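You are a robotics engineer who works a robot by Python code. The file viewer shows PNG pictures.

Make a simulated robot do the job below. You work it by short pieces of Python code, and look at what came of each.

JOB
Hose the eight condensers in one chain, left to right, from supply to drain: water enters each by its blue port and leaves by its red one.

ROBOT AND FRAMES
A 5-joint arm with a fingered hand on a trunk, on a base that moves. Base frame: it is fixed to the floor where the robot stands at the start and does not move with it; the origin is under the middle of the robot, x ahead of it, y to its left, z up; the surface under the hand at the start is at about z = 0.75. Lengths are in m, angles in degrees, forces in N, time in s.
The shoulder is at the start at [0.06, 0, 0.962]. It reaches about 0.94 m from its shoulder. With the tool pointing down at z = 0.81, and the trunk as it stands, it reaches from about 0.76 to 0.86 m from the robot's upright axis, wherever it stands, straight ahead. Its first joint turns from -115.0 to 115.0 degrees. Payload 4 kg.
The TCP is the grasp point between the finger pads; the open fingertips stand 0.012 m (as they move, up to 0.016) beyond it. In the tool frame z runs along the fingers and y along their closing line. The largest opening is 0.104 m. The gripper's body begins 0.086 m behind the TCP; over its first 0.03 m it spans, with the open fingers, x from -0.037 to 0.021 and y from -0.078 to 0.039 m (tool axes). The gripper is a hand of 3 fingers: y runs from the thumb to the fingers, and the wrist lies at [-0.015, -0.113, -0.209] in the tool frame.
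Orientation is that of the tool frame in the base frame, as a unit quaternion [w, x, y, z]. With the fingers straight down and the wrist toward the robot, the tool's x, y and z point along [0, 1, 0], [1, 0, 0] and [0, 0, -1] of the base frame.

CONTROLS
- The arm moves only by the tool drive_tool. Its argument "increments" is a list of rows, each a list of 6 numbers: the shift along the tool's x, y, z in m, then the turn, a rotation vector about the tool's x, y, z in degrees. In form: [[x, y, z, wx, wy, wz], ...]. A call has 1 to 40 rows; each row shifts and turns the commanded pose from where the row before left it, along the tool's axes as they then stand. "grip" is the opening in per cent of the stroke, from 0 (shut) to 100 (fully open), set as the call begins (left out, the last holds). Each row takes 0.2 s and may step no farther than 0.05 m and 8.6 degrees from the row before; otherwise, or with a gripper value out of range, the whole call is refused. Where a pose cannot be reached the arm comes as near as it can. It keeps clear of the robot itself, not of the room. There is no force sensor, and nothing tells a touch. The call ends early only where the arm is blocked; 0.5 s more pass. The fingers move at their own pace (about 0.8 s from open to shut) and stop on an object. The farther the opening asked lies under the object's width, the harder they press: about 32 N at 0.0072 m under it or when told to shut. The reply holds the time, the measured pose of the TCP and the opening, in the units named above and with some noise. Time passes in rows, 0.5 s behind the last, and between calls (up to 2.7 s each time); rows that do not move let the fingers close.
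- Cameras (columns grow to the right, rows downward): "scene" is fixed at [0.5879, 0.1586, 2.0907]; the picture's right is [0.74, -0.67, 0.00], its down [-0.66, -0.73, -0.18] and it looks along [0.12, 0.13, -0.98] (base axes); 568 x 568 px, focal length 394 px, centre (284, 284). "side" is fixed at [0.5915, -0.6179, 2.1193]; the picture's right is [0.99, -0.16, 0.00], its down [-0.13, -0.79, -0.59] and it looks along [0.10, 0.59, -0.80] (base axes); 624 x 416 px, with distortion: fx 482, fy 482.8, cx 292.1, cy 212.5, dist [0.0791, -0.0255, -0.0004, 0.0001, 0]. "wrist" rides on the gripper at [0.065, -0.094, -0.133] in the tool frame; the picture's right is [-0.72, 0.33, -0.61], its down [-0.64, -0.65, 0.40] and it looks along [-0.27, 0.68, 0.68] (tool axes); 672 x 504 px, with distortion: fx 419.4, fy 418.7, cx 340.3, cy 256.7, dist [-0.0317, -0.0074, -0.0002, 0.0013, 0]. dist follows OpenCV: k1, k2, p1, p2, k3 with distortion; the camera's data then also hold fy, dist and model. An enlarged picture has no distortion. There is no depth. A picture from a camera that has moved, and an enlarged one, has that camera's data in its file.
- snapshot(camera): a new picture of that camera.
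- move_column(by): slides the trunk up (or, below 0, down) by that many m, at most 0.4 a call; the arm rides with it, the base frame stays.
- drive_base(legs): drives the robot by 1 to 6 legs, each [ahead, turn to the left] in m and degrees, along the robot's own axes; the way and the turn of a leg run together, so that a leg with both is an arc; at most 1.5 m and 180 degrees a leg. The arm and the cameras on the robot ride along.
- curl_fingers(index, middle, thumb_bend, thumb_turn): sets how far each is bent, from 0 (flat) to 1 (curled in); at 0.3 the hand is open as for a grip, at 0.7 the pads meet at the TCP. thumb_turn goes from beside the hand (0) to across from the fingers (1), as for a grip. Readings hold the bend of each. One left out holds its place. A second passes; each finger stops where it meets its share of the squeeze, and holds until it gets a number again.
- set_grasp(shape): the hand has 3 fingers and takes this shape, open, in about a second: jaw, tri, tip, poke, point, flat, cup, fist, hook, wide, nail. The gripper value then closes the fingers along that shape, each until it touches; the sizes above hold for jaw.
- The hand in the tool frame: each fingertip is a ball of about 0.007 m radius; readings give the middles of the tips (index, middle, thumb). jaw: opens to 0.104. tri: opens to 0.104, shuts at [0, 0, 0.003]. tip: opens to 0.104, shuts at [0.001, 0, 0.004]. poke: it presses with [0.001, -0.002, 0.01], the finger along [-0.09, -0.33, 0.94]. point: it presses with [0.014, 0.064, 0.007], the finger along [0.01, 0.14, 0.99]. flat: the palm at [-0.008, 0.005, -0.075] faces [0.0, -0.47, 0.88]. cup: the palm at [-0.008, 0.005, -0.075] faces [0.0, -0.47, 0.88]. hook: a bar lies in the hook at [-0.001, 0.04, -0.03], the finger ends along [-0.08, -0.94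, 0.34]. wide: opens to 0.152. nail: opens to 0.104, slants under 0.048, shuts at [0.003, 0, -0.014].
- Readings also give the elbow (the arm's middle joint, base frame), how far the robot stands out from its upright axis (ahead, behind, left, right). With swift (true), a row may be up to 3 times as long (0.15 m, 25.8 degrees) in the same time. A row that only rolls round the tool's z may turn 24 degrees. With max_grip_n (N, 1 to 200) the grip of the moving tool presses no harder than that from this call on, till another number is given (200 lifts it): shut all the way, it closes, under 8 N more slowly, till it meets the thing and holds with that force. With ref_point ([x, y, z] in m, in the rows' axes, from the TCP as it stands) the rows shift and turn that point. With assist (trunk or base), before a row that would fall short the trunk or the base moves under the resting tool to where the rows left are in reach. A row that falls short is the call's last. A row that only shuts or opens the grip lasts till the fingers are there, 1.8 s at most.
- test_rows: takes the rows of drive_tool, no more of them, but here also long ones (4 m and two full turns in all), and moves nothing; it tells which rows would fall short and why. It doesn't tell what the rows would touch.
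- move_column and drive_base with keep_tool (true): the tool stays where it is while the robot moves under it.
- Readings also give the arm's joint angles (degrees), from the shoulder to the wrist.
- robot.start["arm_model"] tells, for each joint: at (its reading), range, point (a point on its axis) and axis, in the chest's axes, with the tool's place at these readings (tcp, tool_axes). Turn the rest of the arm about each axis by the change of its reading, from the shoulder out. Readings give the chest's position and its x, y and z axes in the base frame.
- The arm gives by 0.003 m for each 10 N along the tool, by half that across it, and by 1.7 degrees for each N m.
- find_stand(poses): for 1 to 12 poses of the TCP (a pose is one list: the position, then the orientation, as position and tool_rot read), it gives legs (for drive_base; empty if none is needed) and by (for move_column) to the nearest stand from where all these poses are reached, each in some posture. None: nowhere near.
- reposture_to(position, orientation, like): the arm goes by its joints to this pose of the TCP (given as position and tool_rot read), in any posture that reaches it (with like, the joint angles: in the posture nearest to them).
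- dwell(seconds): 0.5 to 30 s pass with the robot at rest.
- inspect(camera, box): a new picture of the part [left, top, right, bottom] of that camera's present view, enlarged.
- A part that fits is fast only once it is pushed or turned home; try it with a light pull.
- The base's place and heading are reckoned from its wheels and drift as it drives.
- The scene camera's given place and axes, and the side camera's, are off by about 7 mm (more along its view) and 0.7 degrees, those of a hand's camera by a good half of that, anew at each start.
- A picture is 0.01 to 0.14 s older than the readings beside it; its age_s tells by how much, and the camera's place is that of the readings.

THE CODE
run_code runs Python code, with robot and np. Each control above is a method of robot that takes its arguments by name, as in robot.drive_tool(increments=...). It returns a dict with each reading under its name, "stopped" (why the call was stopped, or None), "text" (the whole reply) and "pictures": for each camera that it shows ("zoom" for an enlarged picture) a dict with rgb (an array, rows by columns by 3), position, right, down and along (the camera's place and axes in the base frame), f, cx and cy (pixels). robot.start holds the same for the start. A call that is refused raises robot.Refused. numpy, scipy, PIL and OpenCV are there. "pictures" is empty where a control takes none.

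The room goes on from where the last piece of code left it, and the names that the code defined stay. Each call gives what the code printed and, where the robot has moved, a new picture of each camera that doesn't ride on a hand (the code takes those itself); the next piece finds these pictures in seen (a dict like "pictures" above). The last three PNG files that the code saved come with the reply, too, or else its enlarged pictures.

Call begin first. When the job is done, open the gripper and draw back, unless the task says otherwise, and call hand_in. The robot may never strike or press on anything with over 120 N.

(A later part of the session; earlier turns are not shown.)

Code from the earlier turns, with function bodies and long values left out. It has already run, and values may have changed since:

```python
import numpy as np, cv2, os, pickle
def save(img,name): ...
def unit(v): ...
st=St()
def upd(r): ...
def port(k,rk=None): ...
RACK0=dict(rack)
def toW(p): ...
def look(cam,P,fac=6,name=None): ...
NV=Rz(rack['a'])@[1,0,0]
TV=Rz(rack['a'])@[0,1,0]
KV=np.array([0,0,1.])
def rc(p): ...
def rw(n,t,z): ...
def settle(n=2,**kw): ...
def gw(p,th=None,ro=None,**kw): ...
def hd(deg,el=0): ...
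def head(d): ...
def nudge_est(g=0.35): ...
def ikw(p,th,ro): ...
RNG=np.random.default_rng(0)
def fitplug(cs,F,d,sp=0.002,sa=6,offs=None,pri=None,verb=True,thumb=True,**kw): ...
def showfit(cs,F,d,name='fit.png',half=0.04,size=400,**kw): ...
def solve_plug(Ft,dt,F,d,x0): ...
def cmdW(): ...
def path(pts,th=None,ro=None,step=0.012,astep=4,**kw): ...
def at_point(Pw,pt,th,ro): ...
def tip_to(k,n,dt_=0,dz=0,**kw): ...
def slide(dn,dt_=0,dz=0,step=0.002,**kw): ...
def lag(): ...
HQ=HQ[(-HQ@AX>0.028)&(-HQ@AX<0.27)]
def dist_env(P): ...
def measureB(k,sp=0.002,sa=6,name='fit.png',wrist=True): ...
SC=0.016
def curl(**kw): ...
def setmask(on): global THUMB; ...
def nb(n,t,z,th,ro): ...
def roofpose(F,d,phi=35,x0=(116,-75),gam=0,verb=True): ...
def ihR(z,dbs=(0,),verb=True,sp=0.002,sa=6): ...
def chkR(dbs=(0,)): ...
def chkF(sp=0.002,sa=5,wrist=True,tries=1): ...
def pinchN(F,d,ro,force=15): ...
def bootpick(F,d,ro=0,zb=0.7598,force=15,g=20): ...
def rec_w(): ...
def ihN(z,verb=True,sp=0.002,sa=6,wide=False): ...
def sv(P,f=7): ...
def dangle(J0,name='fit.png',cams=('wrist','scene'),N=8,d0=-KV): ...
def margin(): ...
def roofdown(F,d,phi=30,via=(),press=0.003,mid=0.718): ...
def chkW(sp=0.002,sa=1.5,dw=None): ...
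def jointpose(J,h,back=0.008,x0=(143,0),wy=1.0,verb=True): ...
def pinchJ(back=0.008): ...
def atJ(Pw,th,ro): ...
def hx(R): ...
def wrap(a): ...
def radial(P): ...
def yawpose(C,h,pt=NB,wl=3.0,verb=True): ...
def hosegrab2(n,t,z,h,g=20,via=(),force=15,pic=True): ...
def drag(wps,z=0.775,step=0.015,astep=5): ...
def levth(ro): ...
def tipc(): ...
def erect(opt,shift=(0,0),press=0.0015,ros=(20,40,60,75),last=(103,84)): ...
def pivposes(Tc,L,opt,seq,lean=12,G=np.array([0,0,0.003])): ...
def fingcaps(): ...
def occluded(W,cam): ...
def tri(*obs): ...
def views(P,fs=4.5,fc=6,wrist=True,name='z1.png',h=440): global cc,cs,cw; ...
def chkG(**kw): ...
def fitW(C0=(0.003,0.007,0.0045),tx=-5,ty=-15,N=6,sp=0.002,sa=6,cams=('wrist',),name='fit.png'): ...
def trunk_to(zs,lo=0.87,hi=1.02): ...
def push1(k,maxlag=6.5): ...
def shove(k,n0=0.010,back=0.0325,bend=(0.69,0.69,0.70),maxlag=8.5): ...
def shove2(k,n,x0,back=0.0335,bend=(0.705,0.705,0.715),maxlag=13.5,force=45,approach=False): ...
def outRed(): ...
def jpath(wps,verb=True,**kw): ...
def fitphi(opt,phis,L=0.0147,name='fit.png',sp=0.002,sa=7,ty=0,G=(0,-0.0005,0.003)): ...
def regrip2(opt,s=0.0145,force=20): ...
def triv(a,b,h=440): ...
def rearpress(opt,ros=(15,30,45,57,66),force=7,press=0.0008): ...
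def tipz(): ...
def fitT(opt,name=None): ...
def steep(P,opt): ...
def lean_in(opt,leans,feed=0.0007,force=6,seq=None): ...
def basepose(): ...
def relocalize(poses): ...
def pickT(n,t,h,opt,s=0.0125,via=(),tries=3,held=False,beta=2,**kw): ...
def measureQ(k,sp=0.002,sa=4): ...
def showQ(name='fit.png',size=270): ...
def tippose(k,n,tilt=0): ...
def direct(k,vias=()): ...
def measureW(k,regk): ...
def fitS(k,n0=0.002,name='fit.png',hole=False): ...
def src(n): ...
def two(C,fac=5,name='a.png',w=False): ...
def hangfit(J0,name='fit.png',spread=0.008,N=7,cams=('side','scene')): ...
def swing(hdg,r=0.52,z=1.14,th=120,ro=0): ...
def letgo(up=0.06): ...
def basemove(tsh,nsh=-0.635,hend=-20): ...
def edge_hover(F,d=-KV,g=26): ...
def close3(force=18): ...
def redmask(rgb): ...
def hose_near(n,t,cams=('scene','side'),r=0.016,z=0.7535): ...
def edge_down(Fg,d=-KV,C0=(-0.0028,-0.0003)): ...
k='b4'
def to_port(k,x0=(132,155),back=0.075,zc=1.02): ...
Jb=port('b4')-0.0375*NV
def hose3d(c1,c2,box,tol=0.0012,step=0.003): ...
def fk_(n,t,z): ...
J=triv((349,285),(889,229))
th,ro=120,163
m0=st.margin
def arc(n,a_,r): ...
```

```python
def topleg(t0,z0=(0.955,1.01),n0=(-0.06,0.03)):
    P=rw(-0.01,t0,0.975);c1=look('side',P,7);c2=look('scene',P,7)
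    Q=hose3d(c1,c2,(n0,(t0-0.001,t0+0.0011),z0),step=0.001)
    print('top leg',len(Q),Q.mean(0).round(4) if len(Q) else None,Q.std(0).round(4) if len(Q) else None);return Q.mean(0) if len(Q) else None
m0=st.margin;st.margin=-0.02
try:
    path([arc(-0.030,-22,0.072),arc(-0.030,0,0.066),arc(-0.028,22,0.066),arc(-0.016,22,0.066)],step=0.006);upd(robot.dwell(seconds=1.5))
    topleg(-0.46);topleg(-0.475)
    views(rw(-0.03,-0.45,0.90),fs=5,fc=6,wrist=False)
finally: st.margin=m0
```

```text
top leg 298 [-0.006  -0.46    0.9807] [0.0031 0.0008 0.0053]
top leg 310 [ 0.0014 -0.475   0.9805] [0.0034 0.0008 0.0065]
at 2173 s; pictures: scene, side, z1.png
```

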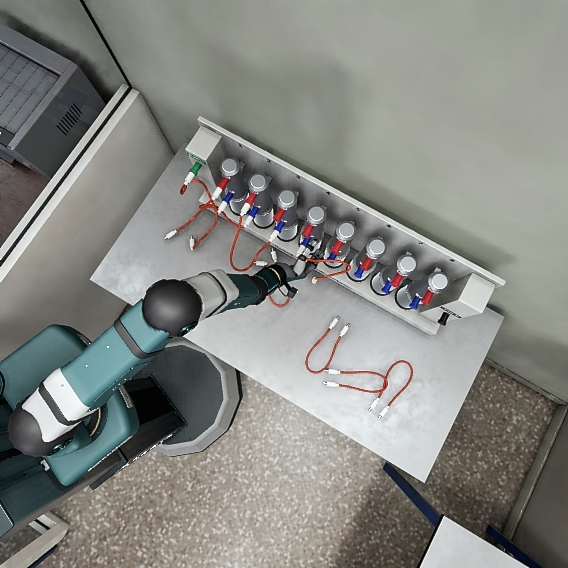

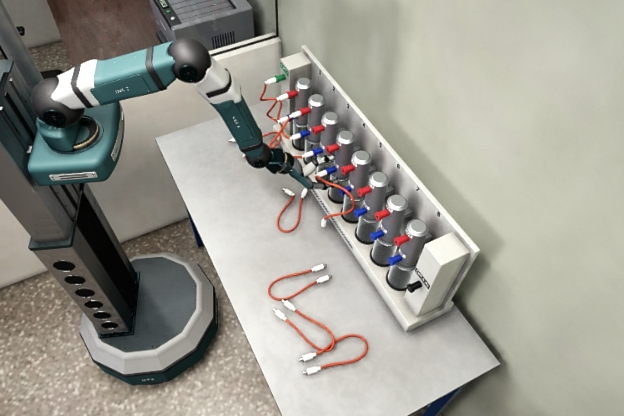

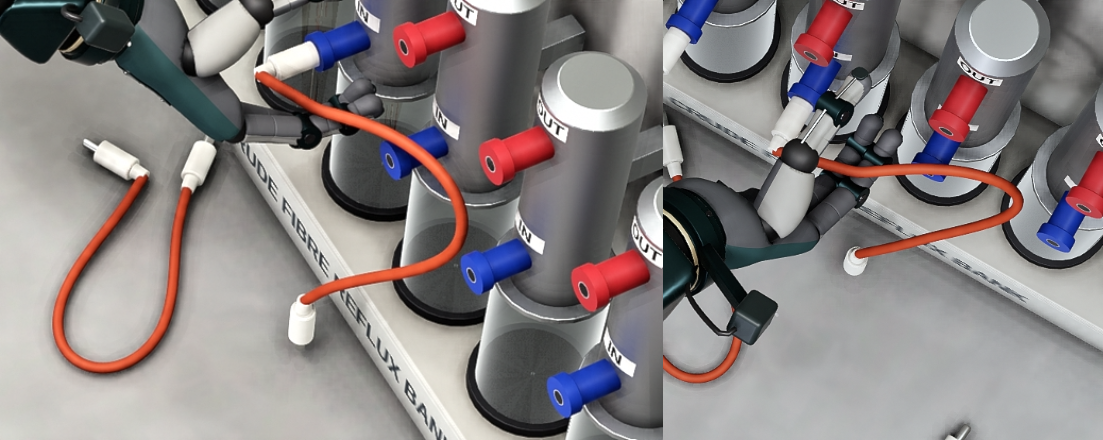

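```python
m0=st.margin;st.margin=-0.02
try:
    slide(0.006,0,-0.006,step=0.004);upd(robot.dwell(seconds=0.7));q=topleg(-0.46)
    if q is not None and abs(q[0]-0.004)>0.0012: slide(float(np.clip((0.004-q[0])*0.62,-0.004,0.004)),step=0.004);upd(robot.dwell(seconds=0.7));q=topleg(-0.46)
    slide(0,0,-0.012,step=0.003);topleg(-0.46);slide(0,-0.002,-0.025,step=0.006);upd(robot.dwell(seconds=1));topleg(-0.46)
    views(rw(-0.03,-0.45,0.88),fs=5,fc=6,wrist=False)
finally: st.margin=m0
```

```text
top leg 307 [ 0.0061 -0.46    0.9714] [0.0033 0.0008 0.0053]
top leg 317 [ 0.0042 -0.46    0.9728] [0.0034 0.0008 0.0055]
top leg 273 [ 0.0031 -0.46    0.9659] [0.0031 0.0008 0.0048]
top leg 277 [ 0.0027 -0.46    0.9663] [0.0054 0.0008 0.006 ]
at 2180 s; pictures: scene, side, z1.png
```

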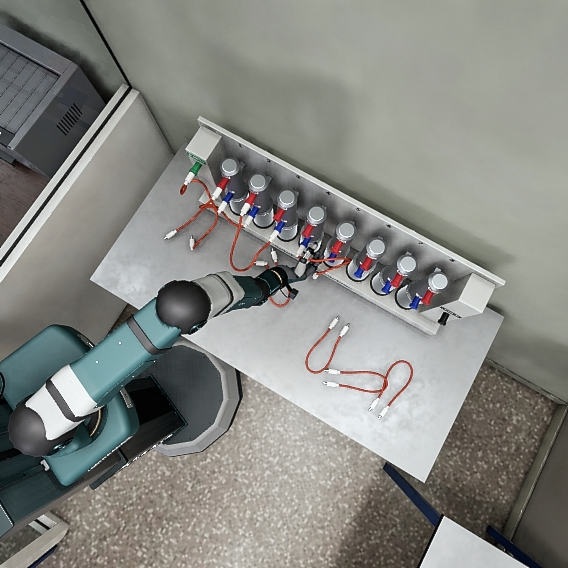

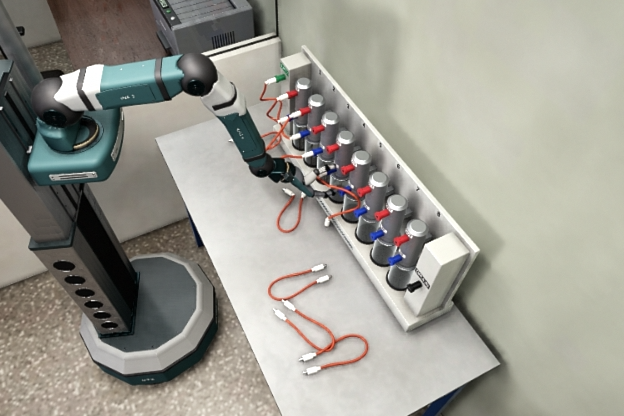

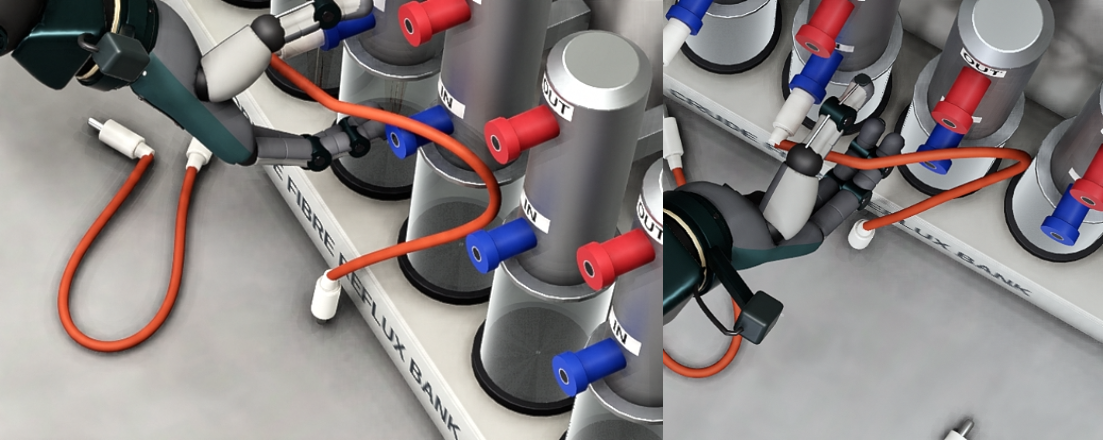

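```python
m0=st.margin;st.margin=-0.02
try: slide(-0.005,0,-0.008,step=0.006);slide(-0.08,0,0,step=0.015)
finally: st.margin=m0
slide(-0.07,-0.03,0.02,step=0.02,grip=30);upd(robot.dwell(seconds=1.5))
F,d=hangfit(rw(-0.022,-0.436,0.803),spread=0.006,N=8);J=F-0.0375*d
c1=look('side',J,7);c2=look('scene',J,7);n,t,z=rc(J)
Q=hose3d(c1,c2,((n-0.03,n+0.05),(t-0.05,t+0.02),(z-0.01,z+0.06)),step=0.0012);r=np.linalg.norm(Q-[n,t,z],axis=1)
for a in (0.012,0.022,0.035):
    v=Q[abs(r-a)<0.002].mean(0)-[n,t,z];print(a,'heading %.0f el %.0f'%(np.degrees(np.arctan2(v[1],v[0])),np.degrees(np.arcsin(v[2]/np.linalg.norm(v)))))
```

```text
score 180 F [-0.0235 -0.4372  0.7641] J [-0.0213 -0.4388  0.8015] (np.float64(145.6), np.float64(-85.9))
0.012 heading -58 el 55
0.022 heading -59 el 56
0.035 heading -57 el 55
at 2185 s; pictures: scene, side, fit.png
```

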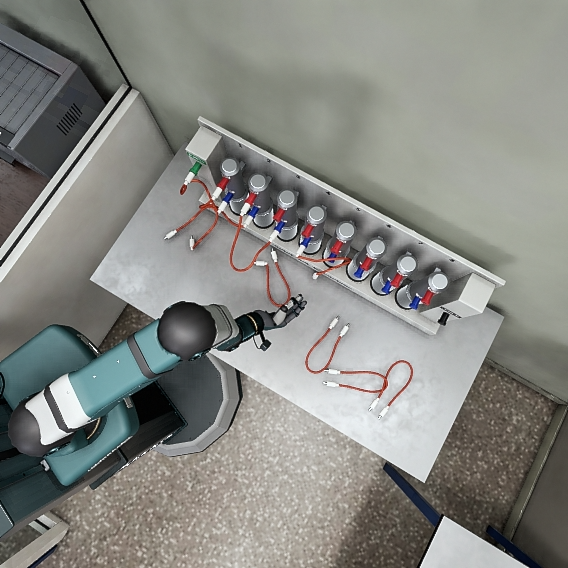

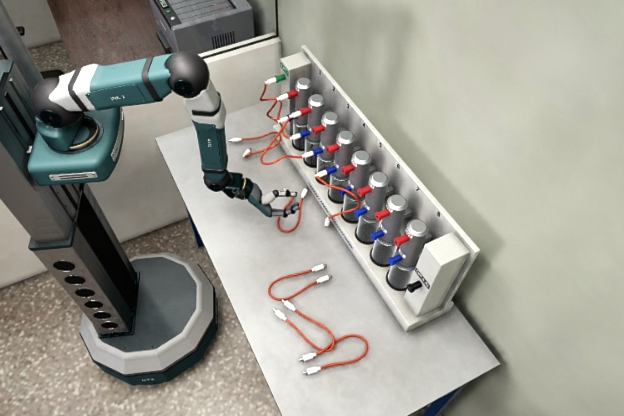

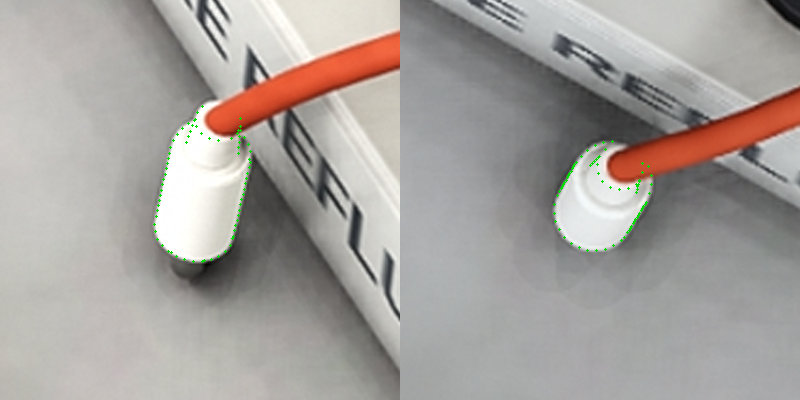

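```python
print(HQ.shape)
for z in np.arange(-0.014,-0.14,-0.012):
    s=HQ[abs(HQ[:,2]-z)<0.0021]*1e3
    if len(s):
        f=s[s[:,1]>5];tb=s[s[:,1]<=5]
        print(round(z,3),'fing',(f[:,0].min(),f[:,0].max(),f[:,1].min(),f[:,1].max()) if len(f) else None,'thumb',(tb[:,0].min(),tb[:,0].max(),tb[:,1].min(),tb[:,1].max()) if len(tb) else None)
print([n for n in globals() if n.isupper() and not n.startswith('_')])
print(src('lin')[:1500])
```

```text
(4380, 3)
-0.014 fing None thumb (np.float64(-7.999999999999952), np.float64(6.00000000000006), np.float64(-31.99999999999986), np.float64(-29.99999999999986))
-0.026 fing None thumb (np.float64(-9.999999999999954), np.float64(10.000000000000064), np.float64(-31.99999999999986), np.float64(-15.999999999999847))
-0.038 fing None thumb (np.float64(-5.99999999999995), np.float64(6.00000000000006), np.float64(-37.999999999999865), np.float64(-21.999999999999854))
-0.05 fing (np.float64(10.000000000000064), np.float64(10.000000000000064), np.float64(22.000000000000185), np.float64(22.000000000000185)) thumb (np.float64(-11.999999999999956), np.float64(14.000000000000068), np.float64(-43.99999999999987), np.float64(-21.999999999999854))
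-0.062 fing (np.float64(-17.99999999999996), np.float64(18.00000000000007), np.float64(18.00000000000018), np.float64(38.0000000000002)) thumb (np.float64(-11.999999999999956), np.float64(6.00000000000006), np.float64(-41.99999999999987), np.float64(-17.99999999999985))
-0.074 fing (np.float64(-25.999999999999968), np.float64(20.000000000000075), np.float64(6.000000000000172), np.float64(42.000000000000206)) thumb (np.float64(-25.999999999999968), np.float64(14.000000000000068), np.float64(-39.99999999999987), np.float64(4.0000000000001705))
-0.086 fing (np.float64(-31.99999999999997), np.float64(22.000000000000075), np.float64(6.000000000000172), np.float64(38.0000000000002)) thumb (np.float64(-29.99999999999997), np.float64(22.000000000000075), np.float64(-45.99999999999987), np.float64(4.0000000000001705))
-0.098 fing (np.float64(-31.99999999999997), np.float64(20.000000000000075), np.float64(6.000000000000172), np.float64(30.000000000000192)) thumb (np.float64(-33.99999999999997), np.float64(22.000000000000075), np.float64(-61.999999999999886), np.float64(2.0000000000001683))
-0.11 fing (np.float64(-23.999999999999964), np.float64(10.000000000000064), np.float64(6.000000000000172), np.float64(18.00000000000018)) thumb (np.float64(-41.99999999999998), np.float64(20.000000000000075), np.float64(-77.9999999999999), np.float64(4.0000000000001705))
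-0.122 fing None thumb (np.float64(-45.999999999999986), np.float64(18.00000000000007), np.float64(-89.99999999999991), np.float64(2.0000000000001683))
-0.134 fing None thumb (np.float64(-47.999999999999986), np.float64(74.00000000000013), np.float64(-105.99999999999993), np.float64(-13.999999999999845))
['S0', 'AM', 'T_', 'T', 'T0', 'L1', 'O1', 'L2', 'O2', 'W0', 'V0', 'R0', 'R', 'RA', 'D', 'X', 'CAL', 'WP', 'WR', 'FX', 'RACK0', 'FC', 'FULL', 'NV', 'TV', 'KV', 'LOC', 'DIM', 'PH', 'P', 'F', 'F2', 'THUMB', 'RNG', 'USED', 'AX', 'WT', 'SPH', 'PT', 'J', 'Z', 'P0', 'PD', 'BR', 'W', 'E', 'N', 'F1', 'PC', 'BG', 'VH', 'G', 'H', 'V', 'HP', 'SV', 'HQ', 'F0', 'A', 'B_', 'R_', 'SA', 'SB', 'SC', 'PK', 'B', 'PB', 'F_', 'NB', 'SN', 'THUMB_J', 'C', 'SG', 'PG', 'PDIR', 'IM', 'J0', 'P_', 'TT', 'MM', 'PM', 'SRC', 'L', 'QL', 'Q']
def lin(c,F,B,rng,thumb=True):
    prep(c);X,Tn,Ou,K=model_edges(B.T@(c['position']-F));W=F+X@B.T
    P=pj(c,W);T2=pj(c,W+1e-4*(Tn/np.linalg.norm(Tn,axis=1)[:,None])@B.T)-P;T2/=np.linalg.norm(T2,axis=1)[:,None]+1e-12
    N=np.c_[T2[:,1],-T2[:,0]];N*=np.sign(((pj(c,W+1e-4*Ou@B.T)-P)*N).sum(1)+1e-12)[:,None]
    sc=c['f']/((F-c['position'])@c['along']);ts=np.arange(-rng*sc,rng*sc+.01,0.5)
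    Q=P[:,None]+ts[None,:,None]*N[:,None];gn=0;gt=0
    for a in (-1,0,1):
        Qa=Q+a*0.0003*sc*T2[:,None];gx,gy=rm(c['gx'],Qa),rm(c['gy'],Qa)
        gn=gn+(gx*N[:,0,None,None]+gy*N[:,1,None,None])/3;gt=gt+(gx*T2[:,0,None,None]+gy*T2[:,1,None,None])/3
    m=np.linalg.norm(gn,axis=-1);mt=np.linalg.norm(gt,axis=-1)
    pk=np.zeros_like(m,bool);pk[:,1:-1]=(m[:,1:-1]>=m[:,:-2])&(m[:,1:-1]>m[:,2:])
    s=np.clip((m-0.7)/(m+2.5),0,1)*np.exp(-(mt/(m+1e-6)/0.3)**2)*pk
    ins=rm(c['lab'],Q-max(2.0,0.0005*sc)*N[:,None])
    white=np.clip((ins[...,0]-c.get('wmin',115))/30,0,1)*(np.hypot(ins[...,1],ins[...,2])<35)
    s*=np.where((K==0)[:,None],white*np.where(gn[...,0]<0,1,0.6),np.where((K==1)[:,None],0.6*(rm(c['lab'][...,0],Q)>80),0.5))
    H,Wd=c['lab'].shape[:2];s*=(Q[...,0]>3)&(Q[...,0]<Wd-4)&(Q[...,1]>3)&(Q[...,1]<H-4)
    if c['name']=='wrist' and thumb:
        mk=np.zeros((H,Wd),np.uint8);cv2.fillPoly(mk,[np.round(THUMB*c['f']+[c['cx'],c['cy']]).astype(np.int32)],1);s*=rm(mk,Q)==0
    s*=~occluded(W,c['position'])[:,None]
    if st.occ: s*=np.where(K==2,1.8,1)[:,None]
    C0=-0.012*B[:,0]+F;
at 2185 s; pictures: none, as the robot has not moved
```

```python
def capsT(yo):
    out=[]
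    for tp,sg in zip(([0.006,yo,0.004],[-0.0112,yo,0.004],[0,-yo,0.003]),(1,1,-1)):
        a=np.array(tp);b=a+0.024*np.array([0,0.5*sg,-0.87]);c_=b+0.025*np.array([0,0.3*sg,-0.95])
        out+=[(a+(b-a)*u,0.007+0.002*u) for u in np.linspace(0,1,7)]+[(b+(c_-b)*u,0.009) for u in np.linspace(0.2,1,5)]
    return np.array([o[0] for o in out]),np.array([o[1] for o in out])
def toR(Pw): Z_=Pw-RACK0['o'];return np.c_[Z_@NV,Z_@TV,Pw[:,2]] 
hv=hd(-58)*np.cos(np.radians(55))+KV*np.sin(np.radians(55))
HOSE=np.array([J+s*hv for s in np.arange(0,0.07,0.004)]+[J+0.07*hv+(rw(0.03,-0.51,0.90)-J-0.07*hv)*u for u in np.linspace(0,1,12)])
PLG=np.array([F-s*d for s in np.arange(0.002,0.0375,0.003)]);PR=np.where(np.arange(0.002,0.0375,0.003)<0.025,0.008,0.0048)
HQs=HQ[::4]
def clr(p,R,yo):
    c_,r_=capsT(yo);Wd=p+c_@R.T;Hd=p+HQs@R.T
    env=min((v-r_).min() for v in dist_env(toR(Wd)).values());env=min(env,min(v.min() for v in dist_env(toR(Hd)).values()))
    ho=min((np.linalg.norm(Wd[:,None]-HOSE[None],axis=2)-r_[:,None]-0.0035).min(),np.linalg.norm(Hd[:,None]-HOSE[None],axis=2).min()-0.0035)
    pl=(np.linalg.norm(Wd[:,None]-PLG[None],axis=2)-r_[:,None]-PR[None]).min()
    return np.round(np.array([env,ho,pl])*1e3,1)
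print(toR(np.array([F])),rc(F))
Cw=F-0.0152*d
for th_ in (112,120,128,136):
    for ro_ in (0,-15,-30,-45):
        yo=0.021;p_=at_point(Cw,np.array([-0.0026,yo-0.0135,0.0035]),th_,ro_);R_w=ikw(p_,th_,ro_)[0];dt_=R_w.T@d
        print(th_,ro_,clr(p_,R_w,yo),'tilt',np.degrees(np.arcsin(dt_[:2])).round())
```

```text
[[-0.0235 -0.4372  0.7641]] [-0.0235 -0.4372  0.7641]
112 0 [ 0.5 -9.  -1. ] tilt [  1. -35.]
112 -15 [-1.  -6.3 -1.9] tilt [ 15. -33.]
112 -30 [-2.4 -0.9 -2.4] tilt [ 29. -28.]
112 -45 [-2.8  2.8 -2.4] tilt [ 43. -20.]
120 0 [ -1.8 -10.6  -0.1] tilt [  1. -27.]
120 -15 [-3.7 -3.4 -0.9] tilt [ 14. -25.]
120 -30 [-4.9  2.1 -1.3] tilt [ 27. -21.]
120 -45 [-4.8  5.1 -1.3] tilt [ 40. -14.]
128 0 [-4.9 -9.2  0.5] tilt [  1. -19.]
128 -15 [-6.2  0.4  0. ] tilt [ 13. -18.]
128 -30 [-7.3  5.3 -0.2] tilt [ 25. -13.]
128 -45 [-7.3  7.5 -0.3] tilt [37. -7.]
136 0 [-7.2 -2.8  0.9] tilt [  1. -11.]
136 -15 [-8.7  4.9  0.7] tilt [ 12. -10.]
136 -30 [-9.   8.4  0.4] tilt [23. -6.]
136 -45 [-9.  10.   0.3] tilt [32. -1.]
at 2185 s; pictures: none, as the robot has not moved
```

```python
def capsT(yo,yt=0.032):
    out=[]
    for tp,sg in zip(([0.006,yo,0.004],[-0.0112,yo,0.004],[0,-yt,0.003]),(1,1,-1)):
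        a=np.array(tp);b=a+0.024*np.array([0,0.5*sg,-0.87]);c_=b+0.025*np.array([0,0.3*sg,-0.95])
        out+=[(a+(b-a)*u,0.007+0.002*u) for u in np.linspace(0,1,7)]+[(b+(c_-b)*u,0.009) for u in np.linspace(0.2,1,5)]
    return np.array([o[0] for o in out]),np.array([o[1] for o in out])
HOSE=np.vstack([HOSE,[Jb+(rw(0.003,-0.46,0.966)-Jb)*u for u in np.linspace(0,1.3,16)]])
Mt=np.array([-0.0112,0.0127,0.004]);thg,rog=127,-20
Ms=[J+0.05*hd(150)+0.03*KV,J+0.018*hd(40)+0.022*KV,J+0.019*hd(0)+0.016*KV,J+0.017*hd(-8)+0.005*KV]
Ms+=[Ms[-1]+0.012*hd(-150)-0.002*KV,Ms[-1]+0.021*hd(-145)-0.009*KV,rw(-0.0225,-0.4535,0.7825)]
PM_=[at_point(m,Mt,thg,rog) for m in Ms]
for m,p_ in zip(Ms,PM_):
    R_w,q_,ok=ikw(p_,thg,rog);print(rc(m),clr(p_,R_w,0.0127),q_.round()[[1,3,5]],ok)
print(head(R_w[:,1]),head(R_w[:,2]),rc(p_+R_w@[0.065,-0.094,-0.133]))
path([(rw(-0.2,-0.45,0.95),150,90),(rw(-0.17,-0.43,0.88),thg,rog)],step=0.02,astep=7,grip=30,max_grip_n=18)
curl(index=0.66,middle=0.66,thumb_bend=0.52)
path([PM_[0]-0.04*NV+0.005*KV,PM_[0]],step=0.012);settle(1);nudge_est(0.5)
st.occ=True;z=look('wrist',F-0.012*d,3.2);z['wmin']=75
F1,d1=fitplug([z],F,d,0.002,3,thumb=False,verb=False);showfit([z],F1,d1,'fit2.png');print(st.score,(rc(F1)-rc(F))*1e3,head(d1))
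```

```text
[-0.0646 -0.4138  0.8315] [28.7 33.2 47.7] [ 80.  88. -41.] True
[-0.0075 -0.4272  0.8235] [12.8 12.6 18.6] [ 86.  72. -31.] True
[-0.0023 -0.4388  0.8175] [ 8.8  5.7 14.8] [ 88.  68. -29.] True
[-0.0045 -0.4411  0.8065] [-2.   4.   6.9] [ 90.  66. -29.] True
[-0.0148 -0.4471  0.8045] [ 4.8 -6.1  0.3] [ 89.  68. -30.] True
[-0.0217 -0.4532  0.7975] [  7.9 -10.3  -7.9] [ 90.  68. -31.] True
[-0.0225 -0.4535  0.7825] [  2.7  -9.7 -11.2] [ 93.  65. -31.] True
(np.float64(-8.4), np.float64(13.7)) (np.float64(-59.4), np.float64(-68.8)) [-0.1345 -0.324   0.864 ]
   curl {'index': 0.66, 'middle': 0.66, 'thumb_bend': 0.52} [0.66, 0.66, 0.57, 1.0] [[5.9, 11.5, 3.3], [-11.3, 12.3, 3.5], [-0.4, -31.3, 3.5]] gap 0.0288 None
67.89942363100992 [-1.7451  0.2005  1.9447] (np.float64(151.5), np.float64(-86.4))
at 2195 s; pictures: scene, side, fit2.png
```

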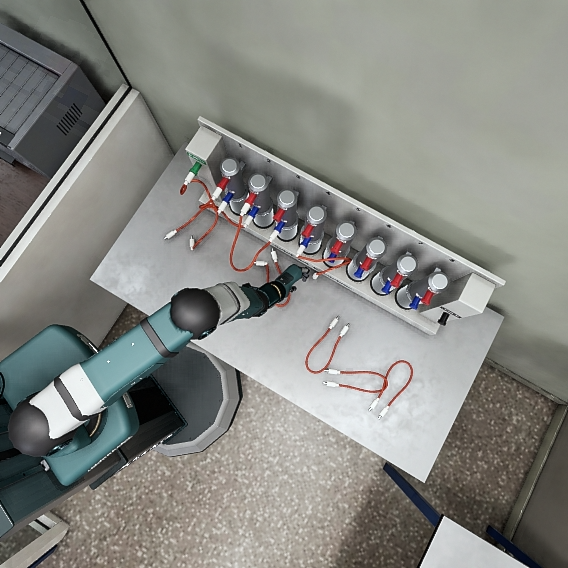

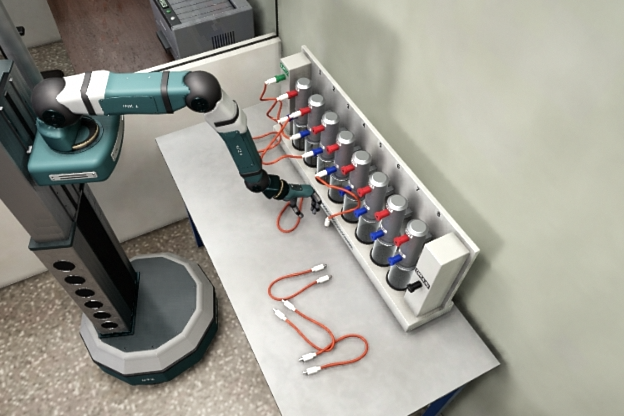

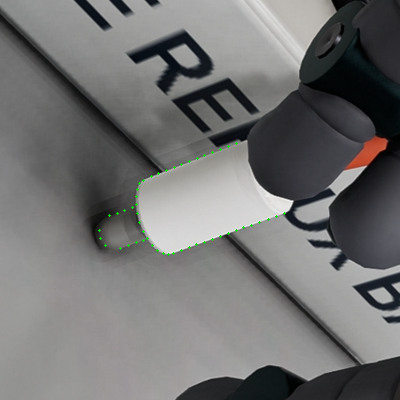

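```python
PM_[3]=PM_[3]+0.003*KV-0.001*NV
def wv(P=None,fac=2.2):
    p,R=cmdW();return cv2.resize(look('wrist',p+R@np.array([0,0.003,0.008]) if P is None else P,fac)['rgb'],(448,336))
path(PM_[1:4],step=0.006);a=wv();print(lag()[0])
path(PM_[4:6],step=0.004);b=wv();print(lag()[0])
c_=cv2.resize(look('side',J,7)['rgb'],(504,336))
save(np.hstack([a,b,c_]),'a.png')
```

```text
[ 3.  -0.4  3. ]
[ 8.3  7.6 13.8]
at 2201 s; pictures: scene, side, a.png
```

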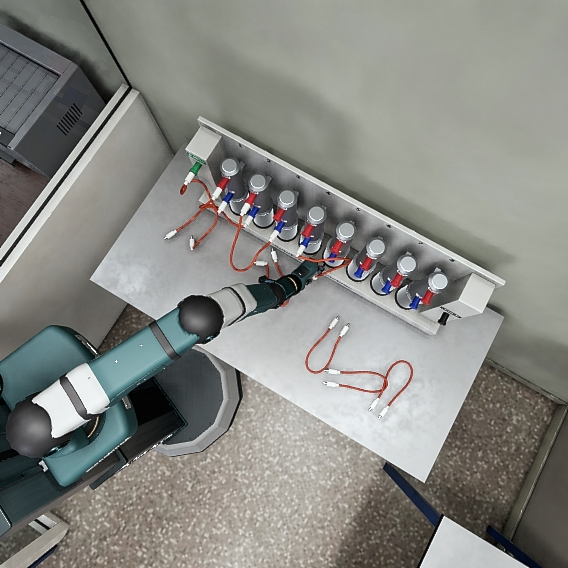

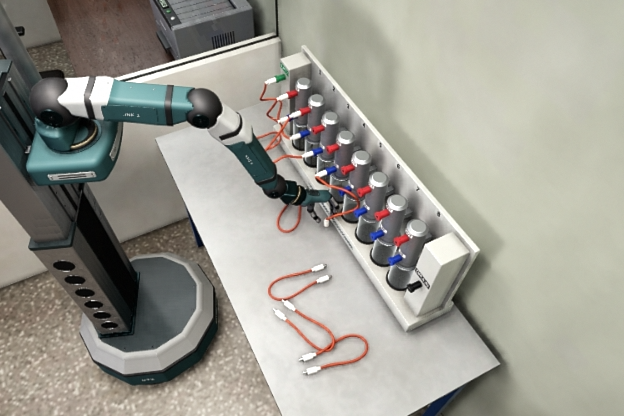

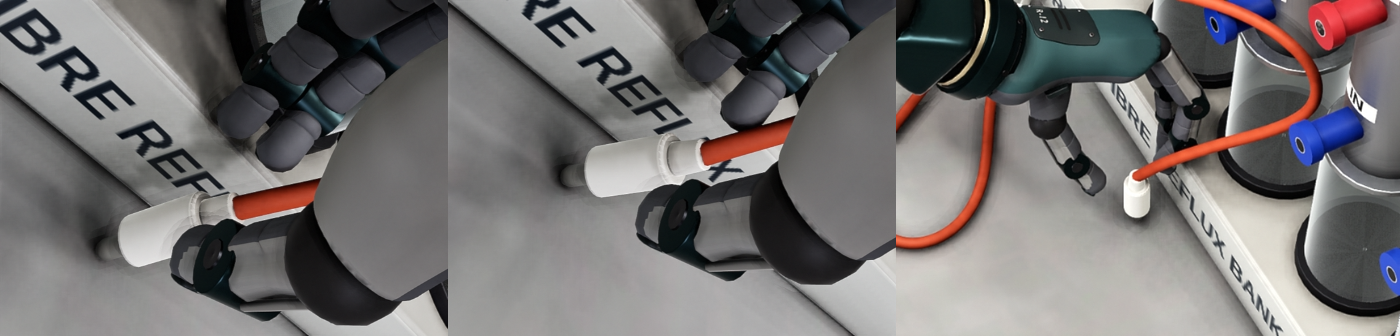

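```python
m0=st.margin;st.margin=-0.02
try: path([PM_[4]+0.006*KV+0.003*NV,PM_[3]+0.008*KV-0.004*NV],step=0.006)
finally: st.margin=m0
print(lag(),(st.tips*1e3).round(1).tolist(),st.r['bend']);p,R=cmdW();print([rc(p+R@x) for x in st.tips])
a=wv();c_=cv2.resize(look('side',J,7)['rgb'],(504,336));save(np.hstack([a,c_]),'a.png')
```

```text
(array([ 1.3, -1. , -0.8]), array([ 0.3,  0.3, -0. ])) [[6.5, 17.3, 6.0], [-11.3, 12.3, 3.5], [-0.4, -31.3, 3.5]] [0.6, 0.66, 0.57, 1.0]
[array([-0.0014, -0.4257,  0.8119]), array([-0.01  , -0.4411,  0.8179]), array([-0.05  , -0.4255,  0.8045])]
at 2202 s; pictures: scene, side, a.png
```

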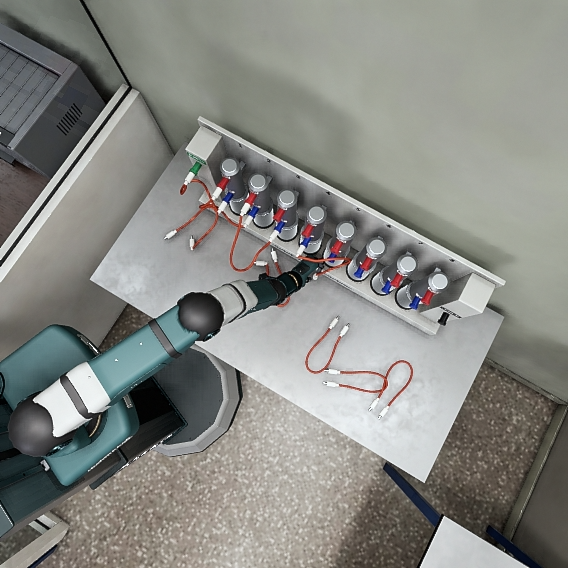

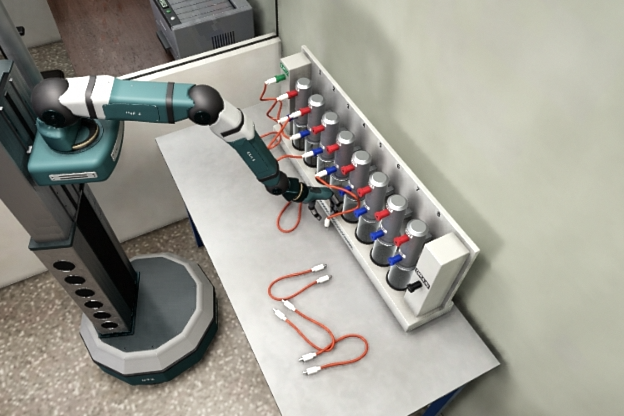

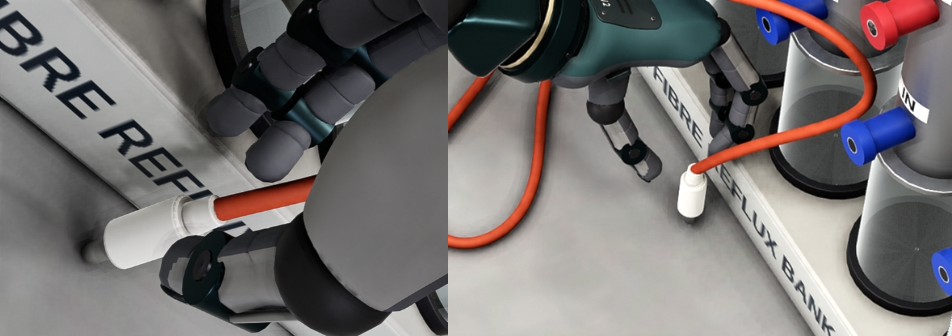

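```python
curl(index=0.66,middle=0.66)
def guarded(P,step=0.004,lim=3.0):
    l0=lag()[0];p0=toW(st.cp);n_=max(1,int(np.ceil(np.linalg.norm(P-p0)/step)))
    for i in range(n_):
        gw(p0+(P-p0)*(i+1)/n_,step=step,verb=False);l=lag()[0]
        if np.linalg.norm(l-l0)>lim:
            gw(p0+(P-p0)*i/n_,step=step,verb=False);print('contact at',rc(toW(st.cp)),l-l0);return False
    return True
mp=lambda n,t,z: at_point(rw(n,t,z),Mt,thg,rog)
ok=guarded(mp(-0.021,-0.449,0.817),0.007);a=wv()
ok=ok and guarded(mp(-0.0235,-0.4525,0.801));b=wv()
c_=cv2.resize(look('side',J,7)['rgb'],(504,336));save(np.hstack([a,b,c_]),'a.png');print(ok,lag()[0])
```

```text
curl {'index': 0.66, 'middle': 0.66} [0.66, 0.66, 0.57, 1.0] [[5.6, 11.9, 4.2], [-11.3, 12.3, 3.5], [-0.4, -31.3, 3.5]] gap 0.0283 None
True [ 1.5 -0.9 -1.1]
at 2208 s; pictures: scene, side, a.png
```

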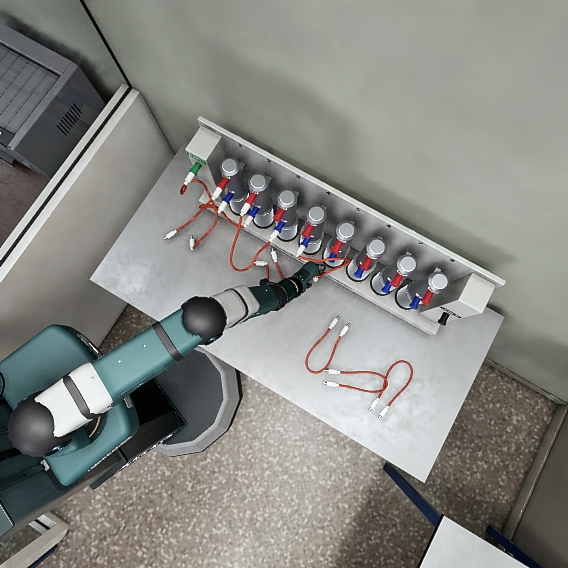

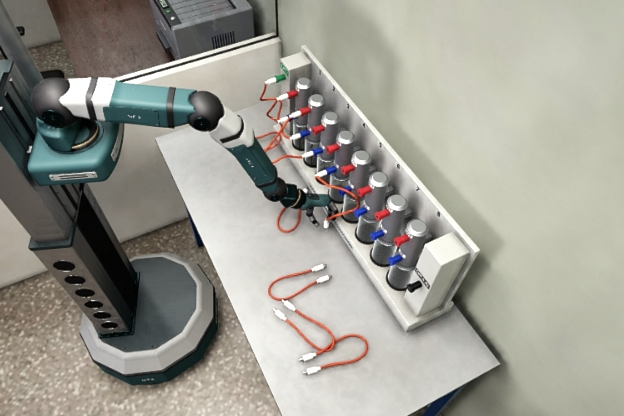

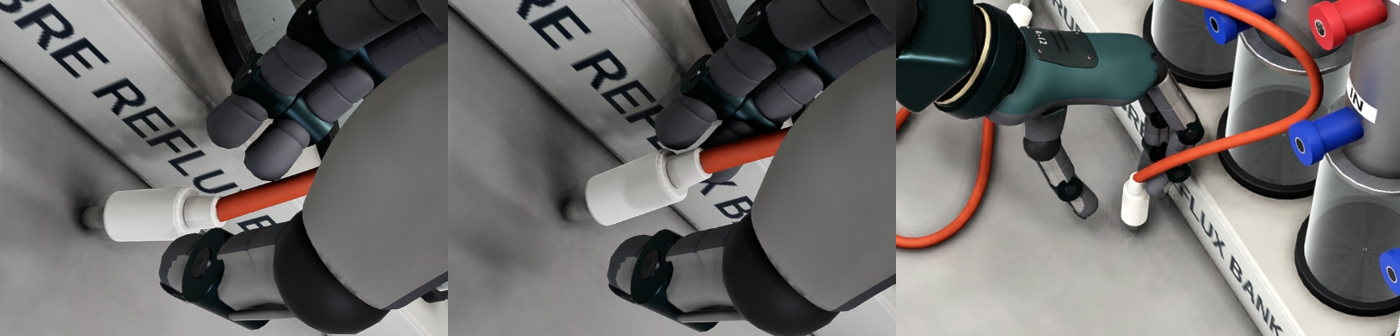

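```python
def inhand(F0,d0,cams=('wrist','side'),sp=0.003,sa=6,N=4,name='fit.png'):
    cs_=[look(c,F0-0.015*d0,2.9 if c=='wrist' else 7) for c in cams];best=None
    for c in cs_:
        if c['name']=='wrist': c['wmin']=75
    for i in range(N):
        F1,d1=fitplug(cs_,F0+RNG.normal(0,sp*0.6,3)*(i>0),unit(d0+RNG.normal(0,0.08,3)*(i>0)),sp,sa,verb=False,offs=[0.0005 if c['name']=='wrist' else 0.001 for c in cs_],thumb=False)
        if best is None or st.score>best[0]: best=(st.score,F1,d1)
    st.sw,F1,d1=best;p,R=cmdW();st.Ft,st.dt=R.T@(F1-p),R.T@d1;showfit(cs_,F1,d1,name,size=450)
    print('score %.0f F'%st.sw,rc(F1),np.array(head(d1)),'C',((st.Ft-SC*st.dt)*1e3).round(1),'J',((st.Ft-0.0375*st.dt)*1e3).round(1),'tilt',np.degrees(np.arcsin(st.dt[:2])).round(1));return F1,d1
F,d=inhand(F-0.005*NV,d)
```

```text
score 163 F [-0.0316 -0.4427  0.7643] [-137.3  -88.8] C [ 2.3 -1.2 18.8] J [-3.3  4.2 -1.3] tilt [ 14.9 -14.5]
at 2208 s; pictures: fit.png
```

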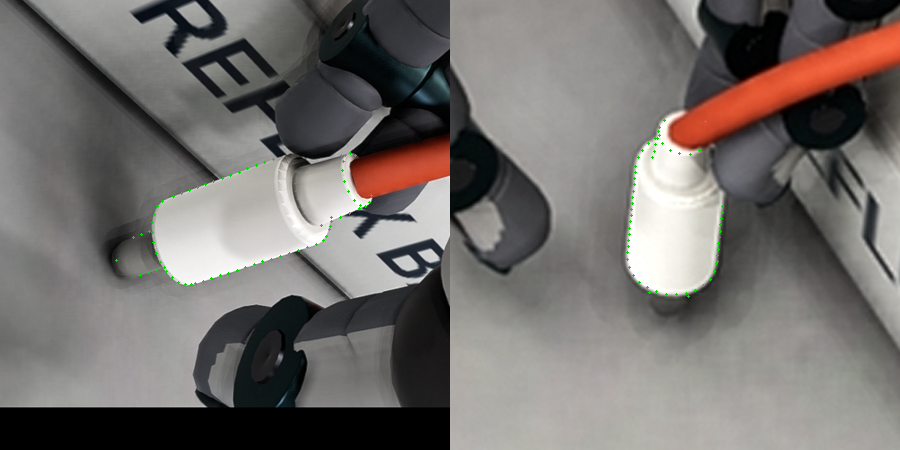

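```python
Cw=F-SC*d-0.001*NV;rog=-15
P1=at_point(Cw,np.array([-0.0028,0.0005,0.0035]),thg,rog);p0=toW(st.cp);l0=lag()[0]
gw(p0+(P1-p0)*0.45+0.002*NV,thg,-17.5,step=0.003,verb=False);print(lag()[0])
gw(P1,thg,rog,step=0.003,verb=False);print(lag()[0],(st.tips*1e3).round(1).tolist())
F,d=inhand(F-0.002*NV,d)
```

```text
[ 1.8 -1.2 -0.4]
[ 2.6 -1.6 -0.3] [[5.6, 11.9, 4.2], [-11.3, 12.3, 3.5], [-0.4, -31.3, 3.5]]
score 151 F [-0.0328 -0.4426  0.7642] [-166.3  -83.5] C [-2.2  1.6  3.8] J [ -5.4   9.1 -16.1] tilt [  8.7 -20.5]
at 2210 s; pictures: scene, side, fit.png
```

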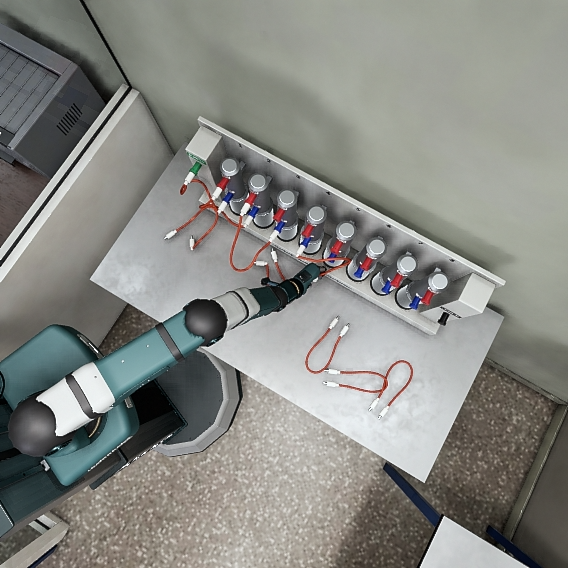

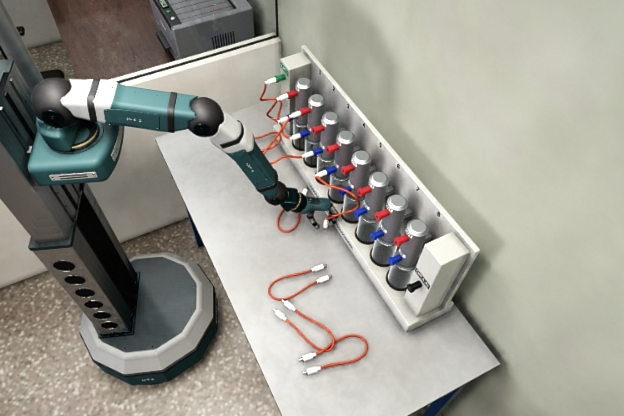

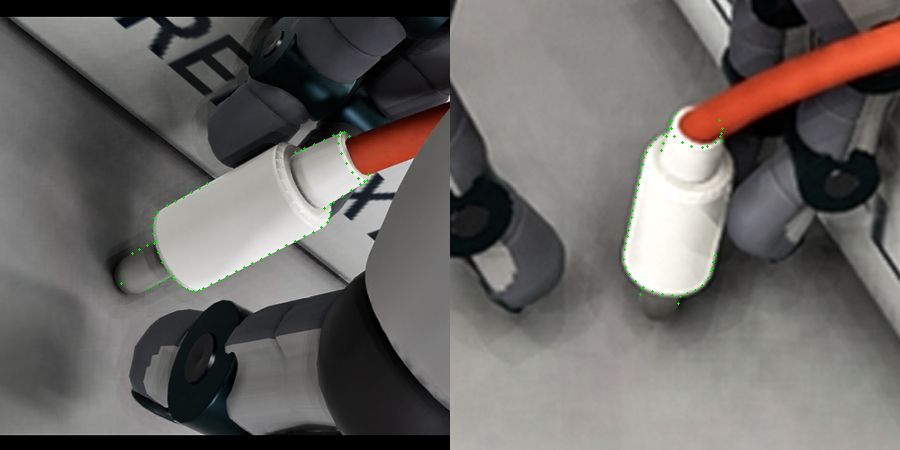

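```python
slide(-0.002,0,0,step=0.003);curl(thumb_bend=0.73);setmask(False);st.occ=True
F,d=inhand(F,d,sp=0.003);print(margin(),lag()[0])
```

```text
curl {'thumb_bend': 0.73} [0.62, 0.62, 0.71, 1.0] [[6.8, 15.3, 4.4], [-10.9, 15.3, 6.3], [1.0, -5.3, 2.6]] gap 0.0069 None
score 81 F [-0.0266 -0.4455  0.7652] [-63.5 -86.3] C [-3.   8.   4.6] J [ -6.4  12.6 -16.1] tilt [  9.2 -12.3]
inside 7.5 mm, to index 12.2 middle 10.8 thumb 13.9, middle ahead -1.9, pinch behind face 15.3 [ 1.8 -1.9  0. ]
at 2212 s; pictures: scene, side, fit.png
```

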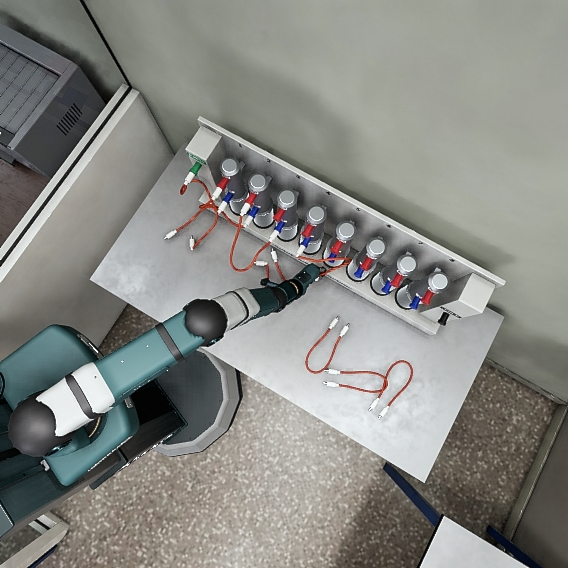

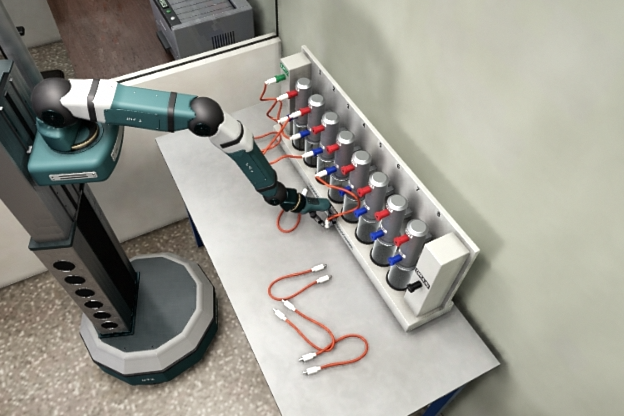

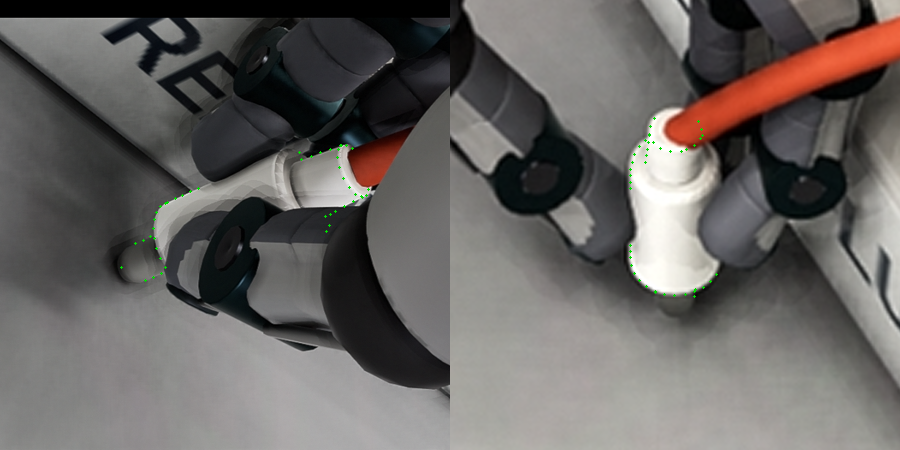

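```python
k='r3'
p_,th_,ro_,q_,ok=solve_plug(st.Ft,st.dt,port(k)-0.085*NV,NV,(135,158));print(round(th_),round(ro_),q_.round(),ok,rc(p_))
p0=toW(st.cp)
path([p0-0.02*NV+0.004*KV,(rw(-0.10,-0.45,0.82),132,-8),(rw(-0.16,-0.44,0.92),143,0),(rw(-0.17,-0.42,1.03),170,0)],step=0.012,astep=4)
print((st.tips*1e3).round(1).tolist());two(rw(-0.12,-0.42,0.97),fac=3.5,name='b.png')
path([(rw(-0.16,-0.39,1.06),170,80),(rw(-0.15,-0.36,1.08),170,ro_)],step=0.012,astep=6)
print((st.tips*1e3).round(1).tolist());two(rw(-0.12,-0.36,1.0),fac=3.5)
```

```text
139 152 [ -8.  41.   0. 126.   0. -28. 152.] True [-0.1032 -0.2763  1.06  ]
[[6.4, 15.6, 4.0], [-11.7, 15.5, 4.8], [0.5, -5.5, 1.1]]
[[6.4, 15.6, 4.0], [-11.7, 15.5, 4.8], [0.3, -4.7, 0.1]]
at 2223 s; pictures: scene, side, b.png, a.png
```

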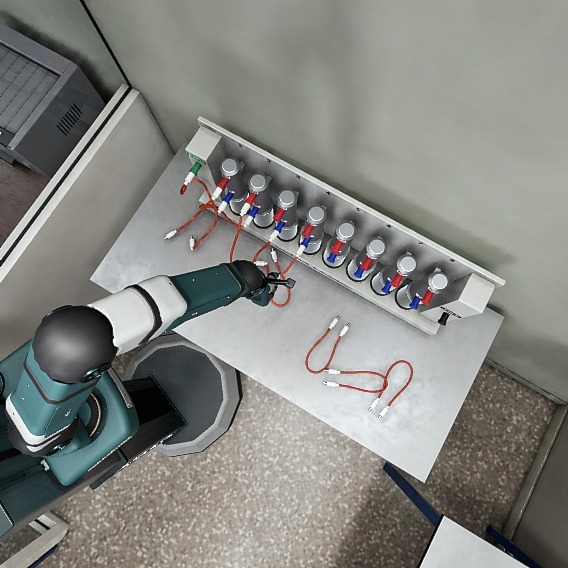

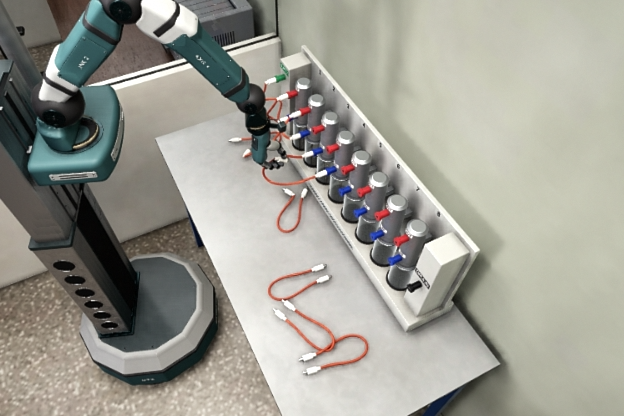

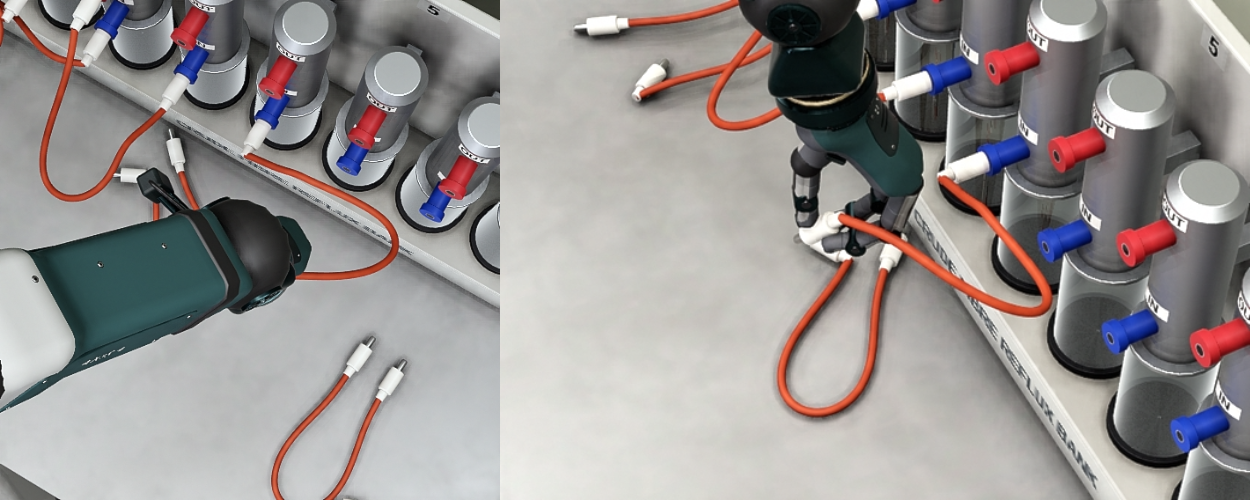

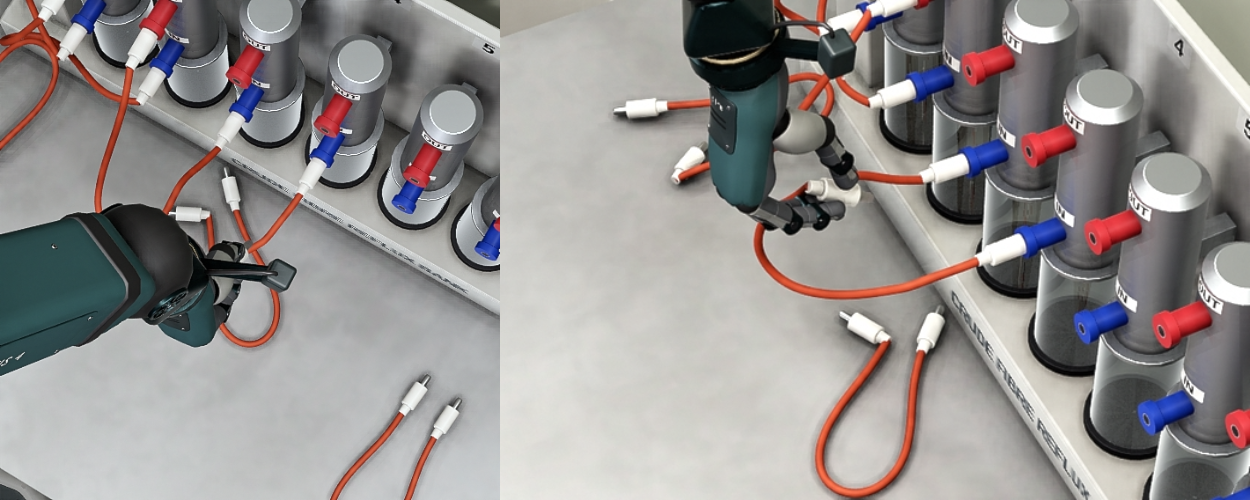

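```python
path([(p_+0.012*KV-0.025*NV-0.03*TV,th_,ro_),p_],step=0.012,astep=4);settle(2);nudge_est(0.4);print((st.tips*1e3).round(1).tolist())
measureB(k,sp=0.002,sa=5,name=None)
tip_to(k,-0.03,step=0.01);print(st.cth,st.cro);measureB(k,sp=0.0015,sa=3);print(margin())
two(port(k)-0.06*NV-0.04*KV,fac=4.5)
```

```text
[[6.4, 15.6, 4.0], [-11.7, 15.5, 4.8], [0.3, -4.7, 0.1]]
t 2227.0 score 80/117 tip (n,t,z) [-69.9  -4.    2. ] rear (t,z) [-0.2  1.3] dir [-4.1  0.7] | hand C [-1.1  6.4  4.7] beta 72.3 psi -11.5 gap 0.0073
139.0897328206586 147.00428043174202
t 2231.6 score 81/126 tip (n,t,z) [-30.    0.6  -0.4] rear (t,z) [-1.1  3.1] dir [ 1.9 -3.9] | hand C [-0.1  5.1  4.3] beta 76.6 psi -8.7 gap 0.0073
inside 3.7 mm, to index 12.3 middle 15.3 thumb 10.4, middle ahead -1.5, pinch behind face 16.8
at 2232 s; pictures: scene, side, fit.png, a.png
```

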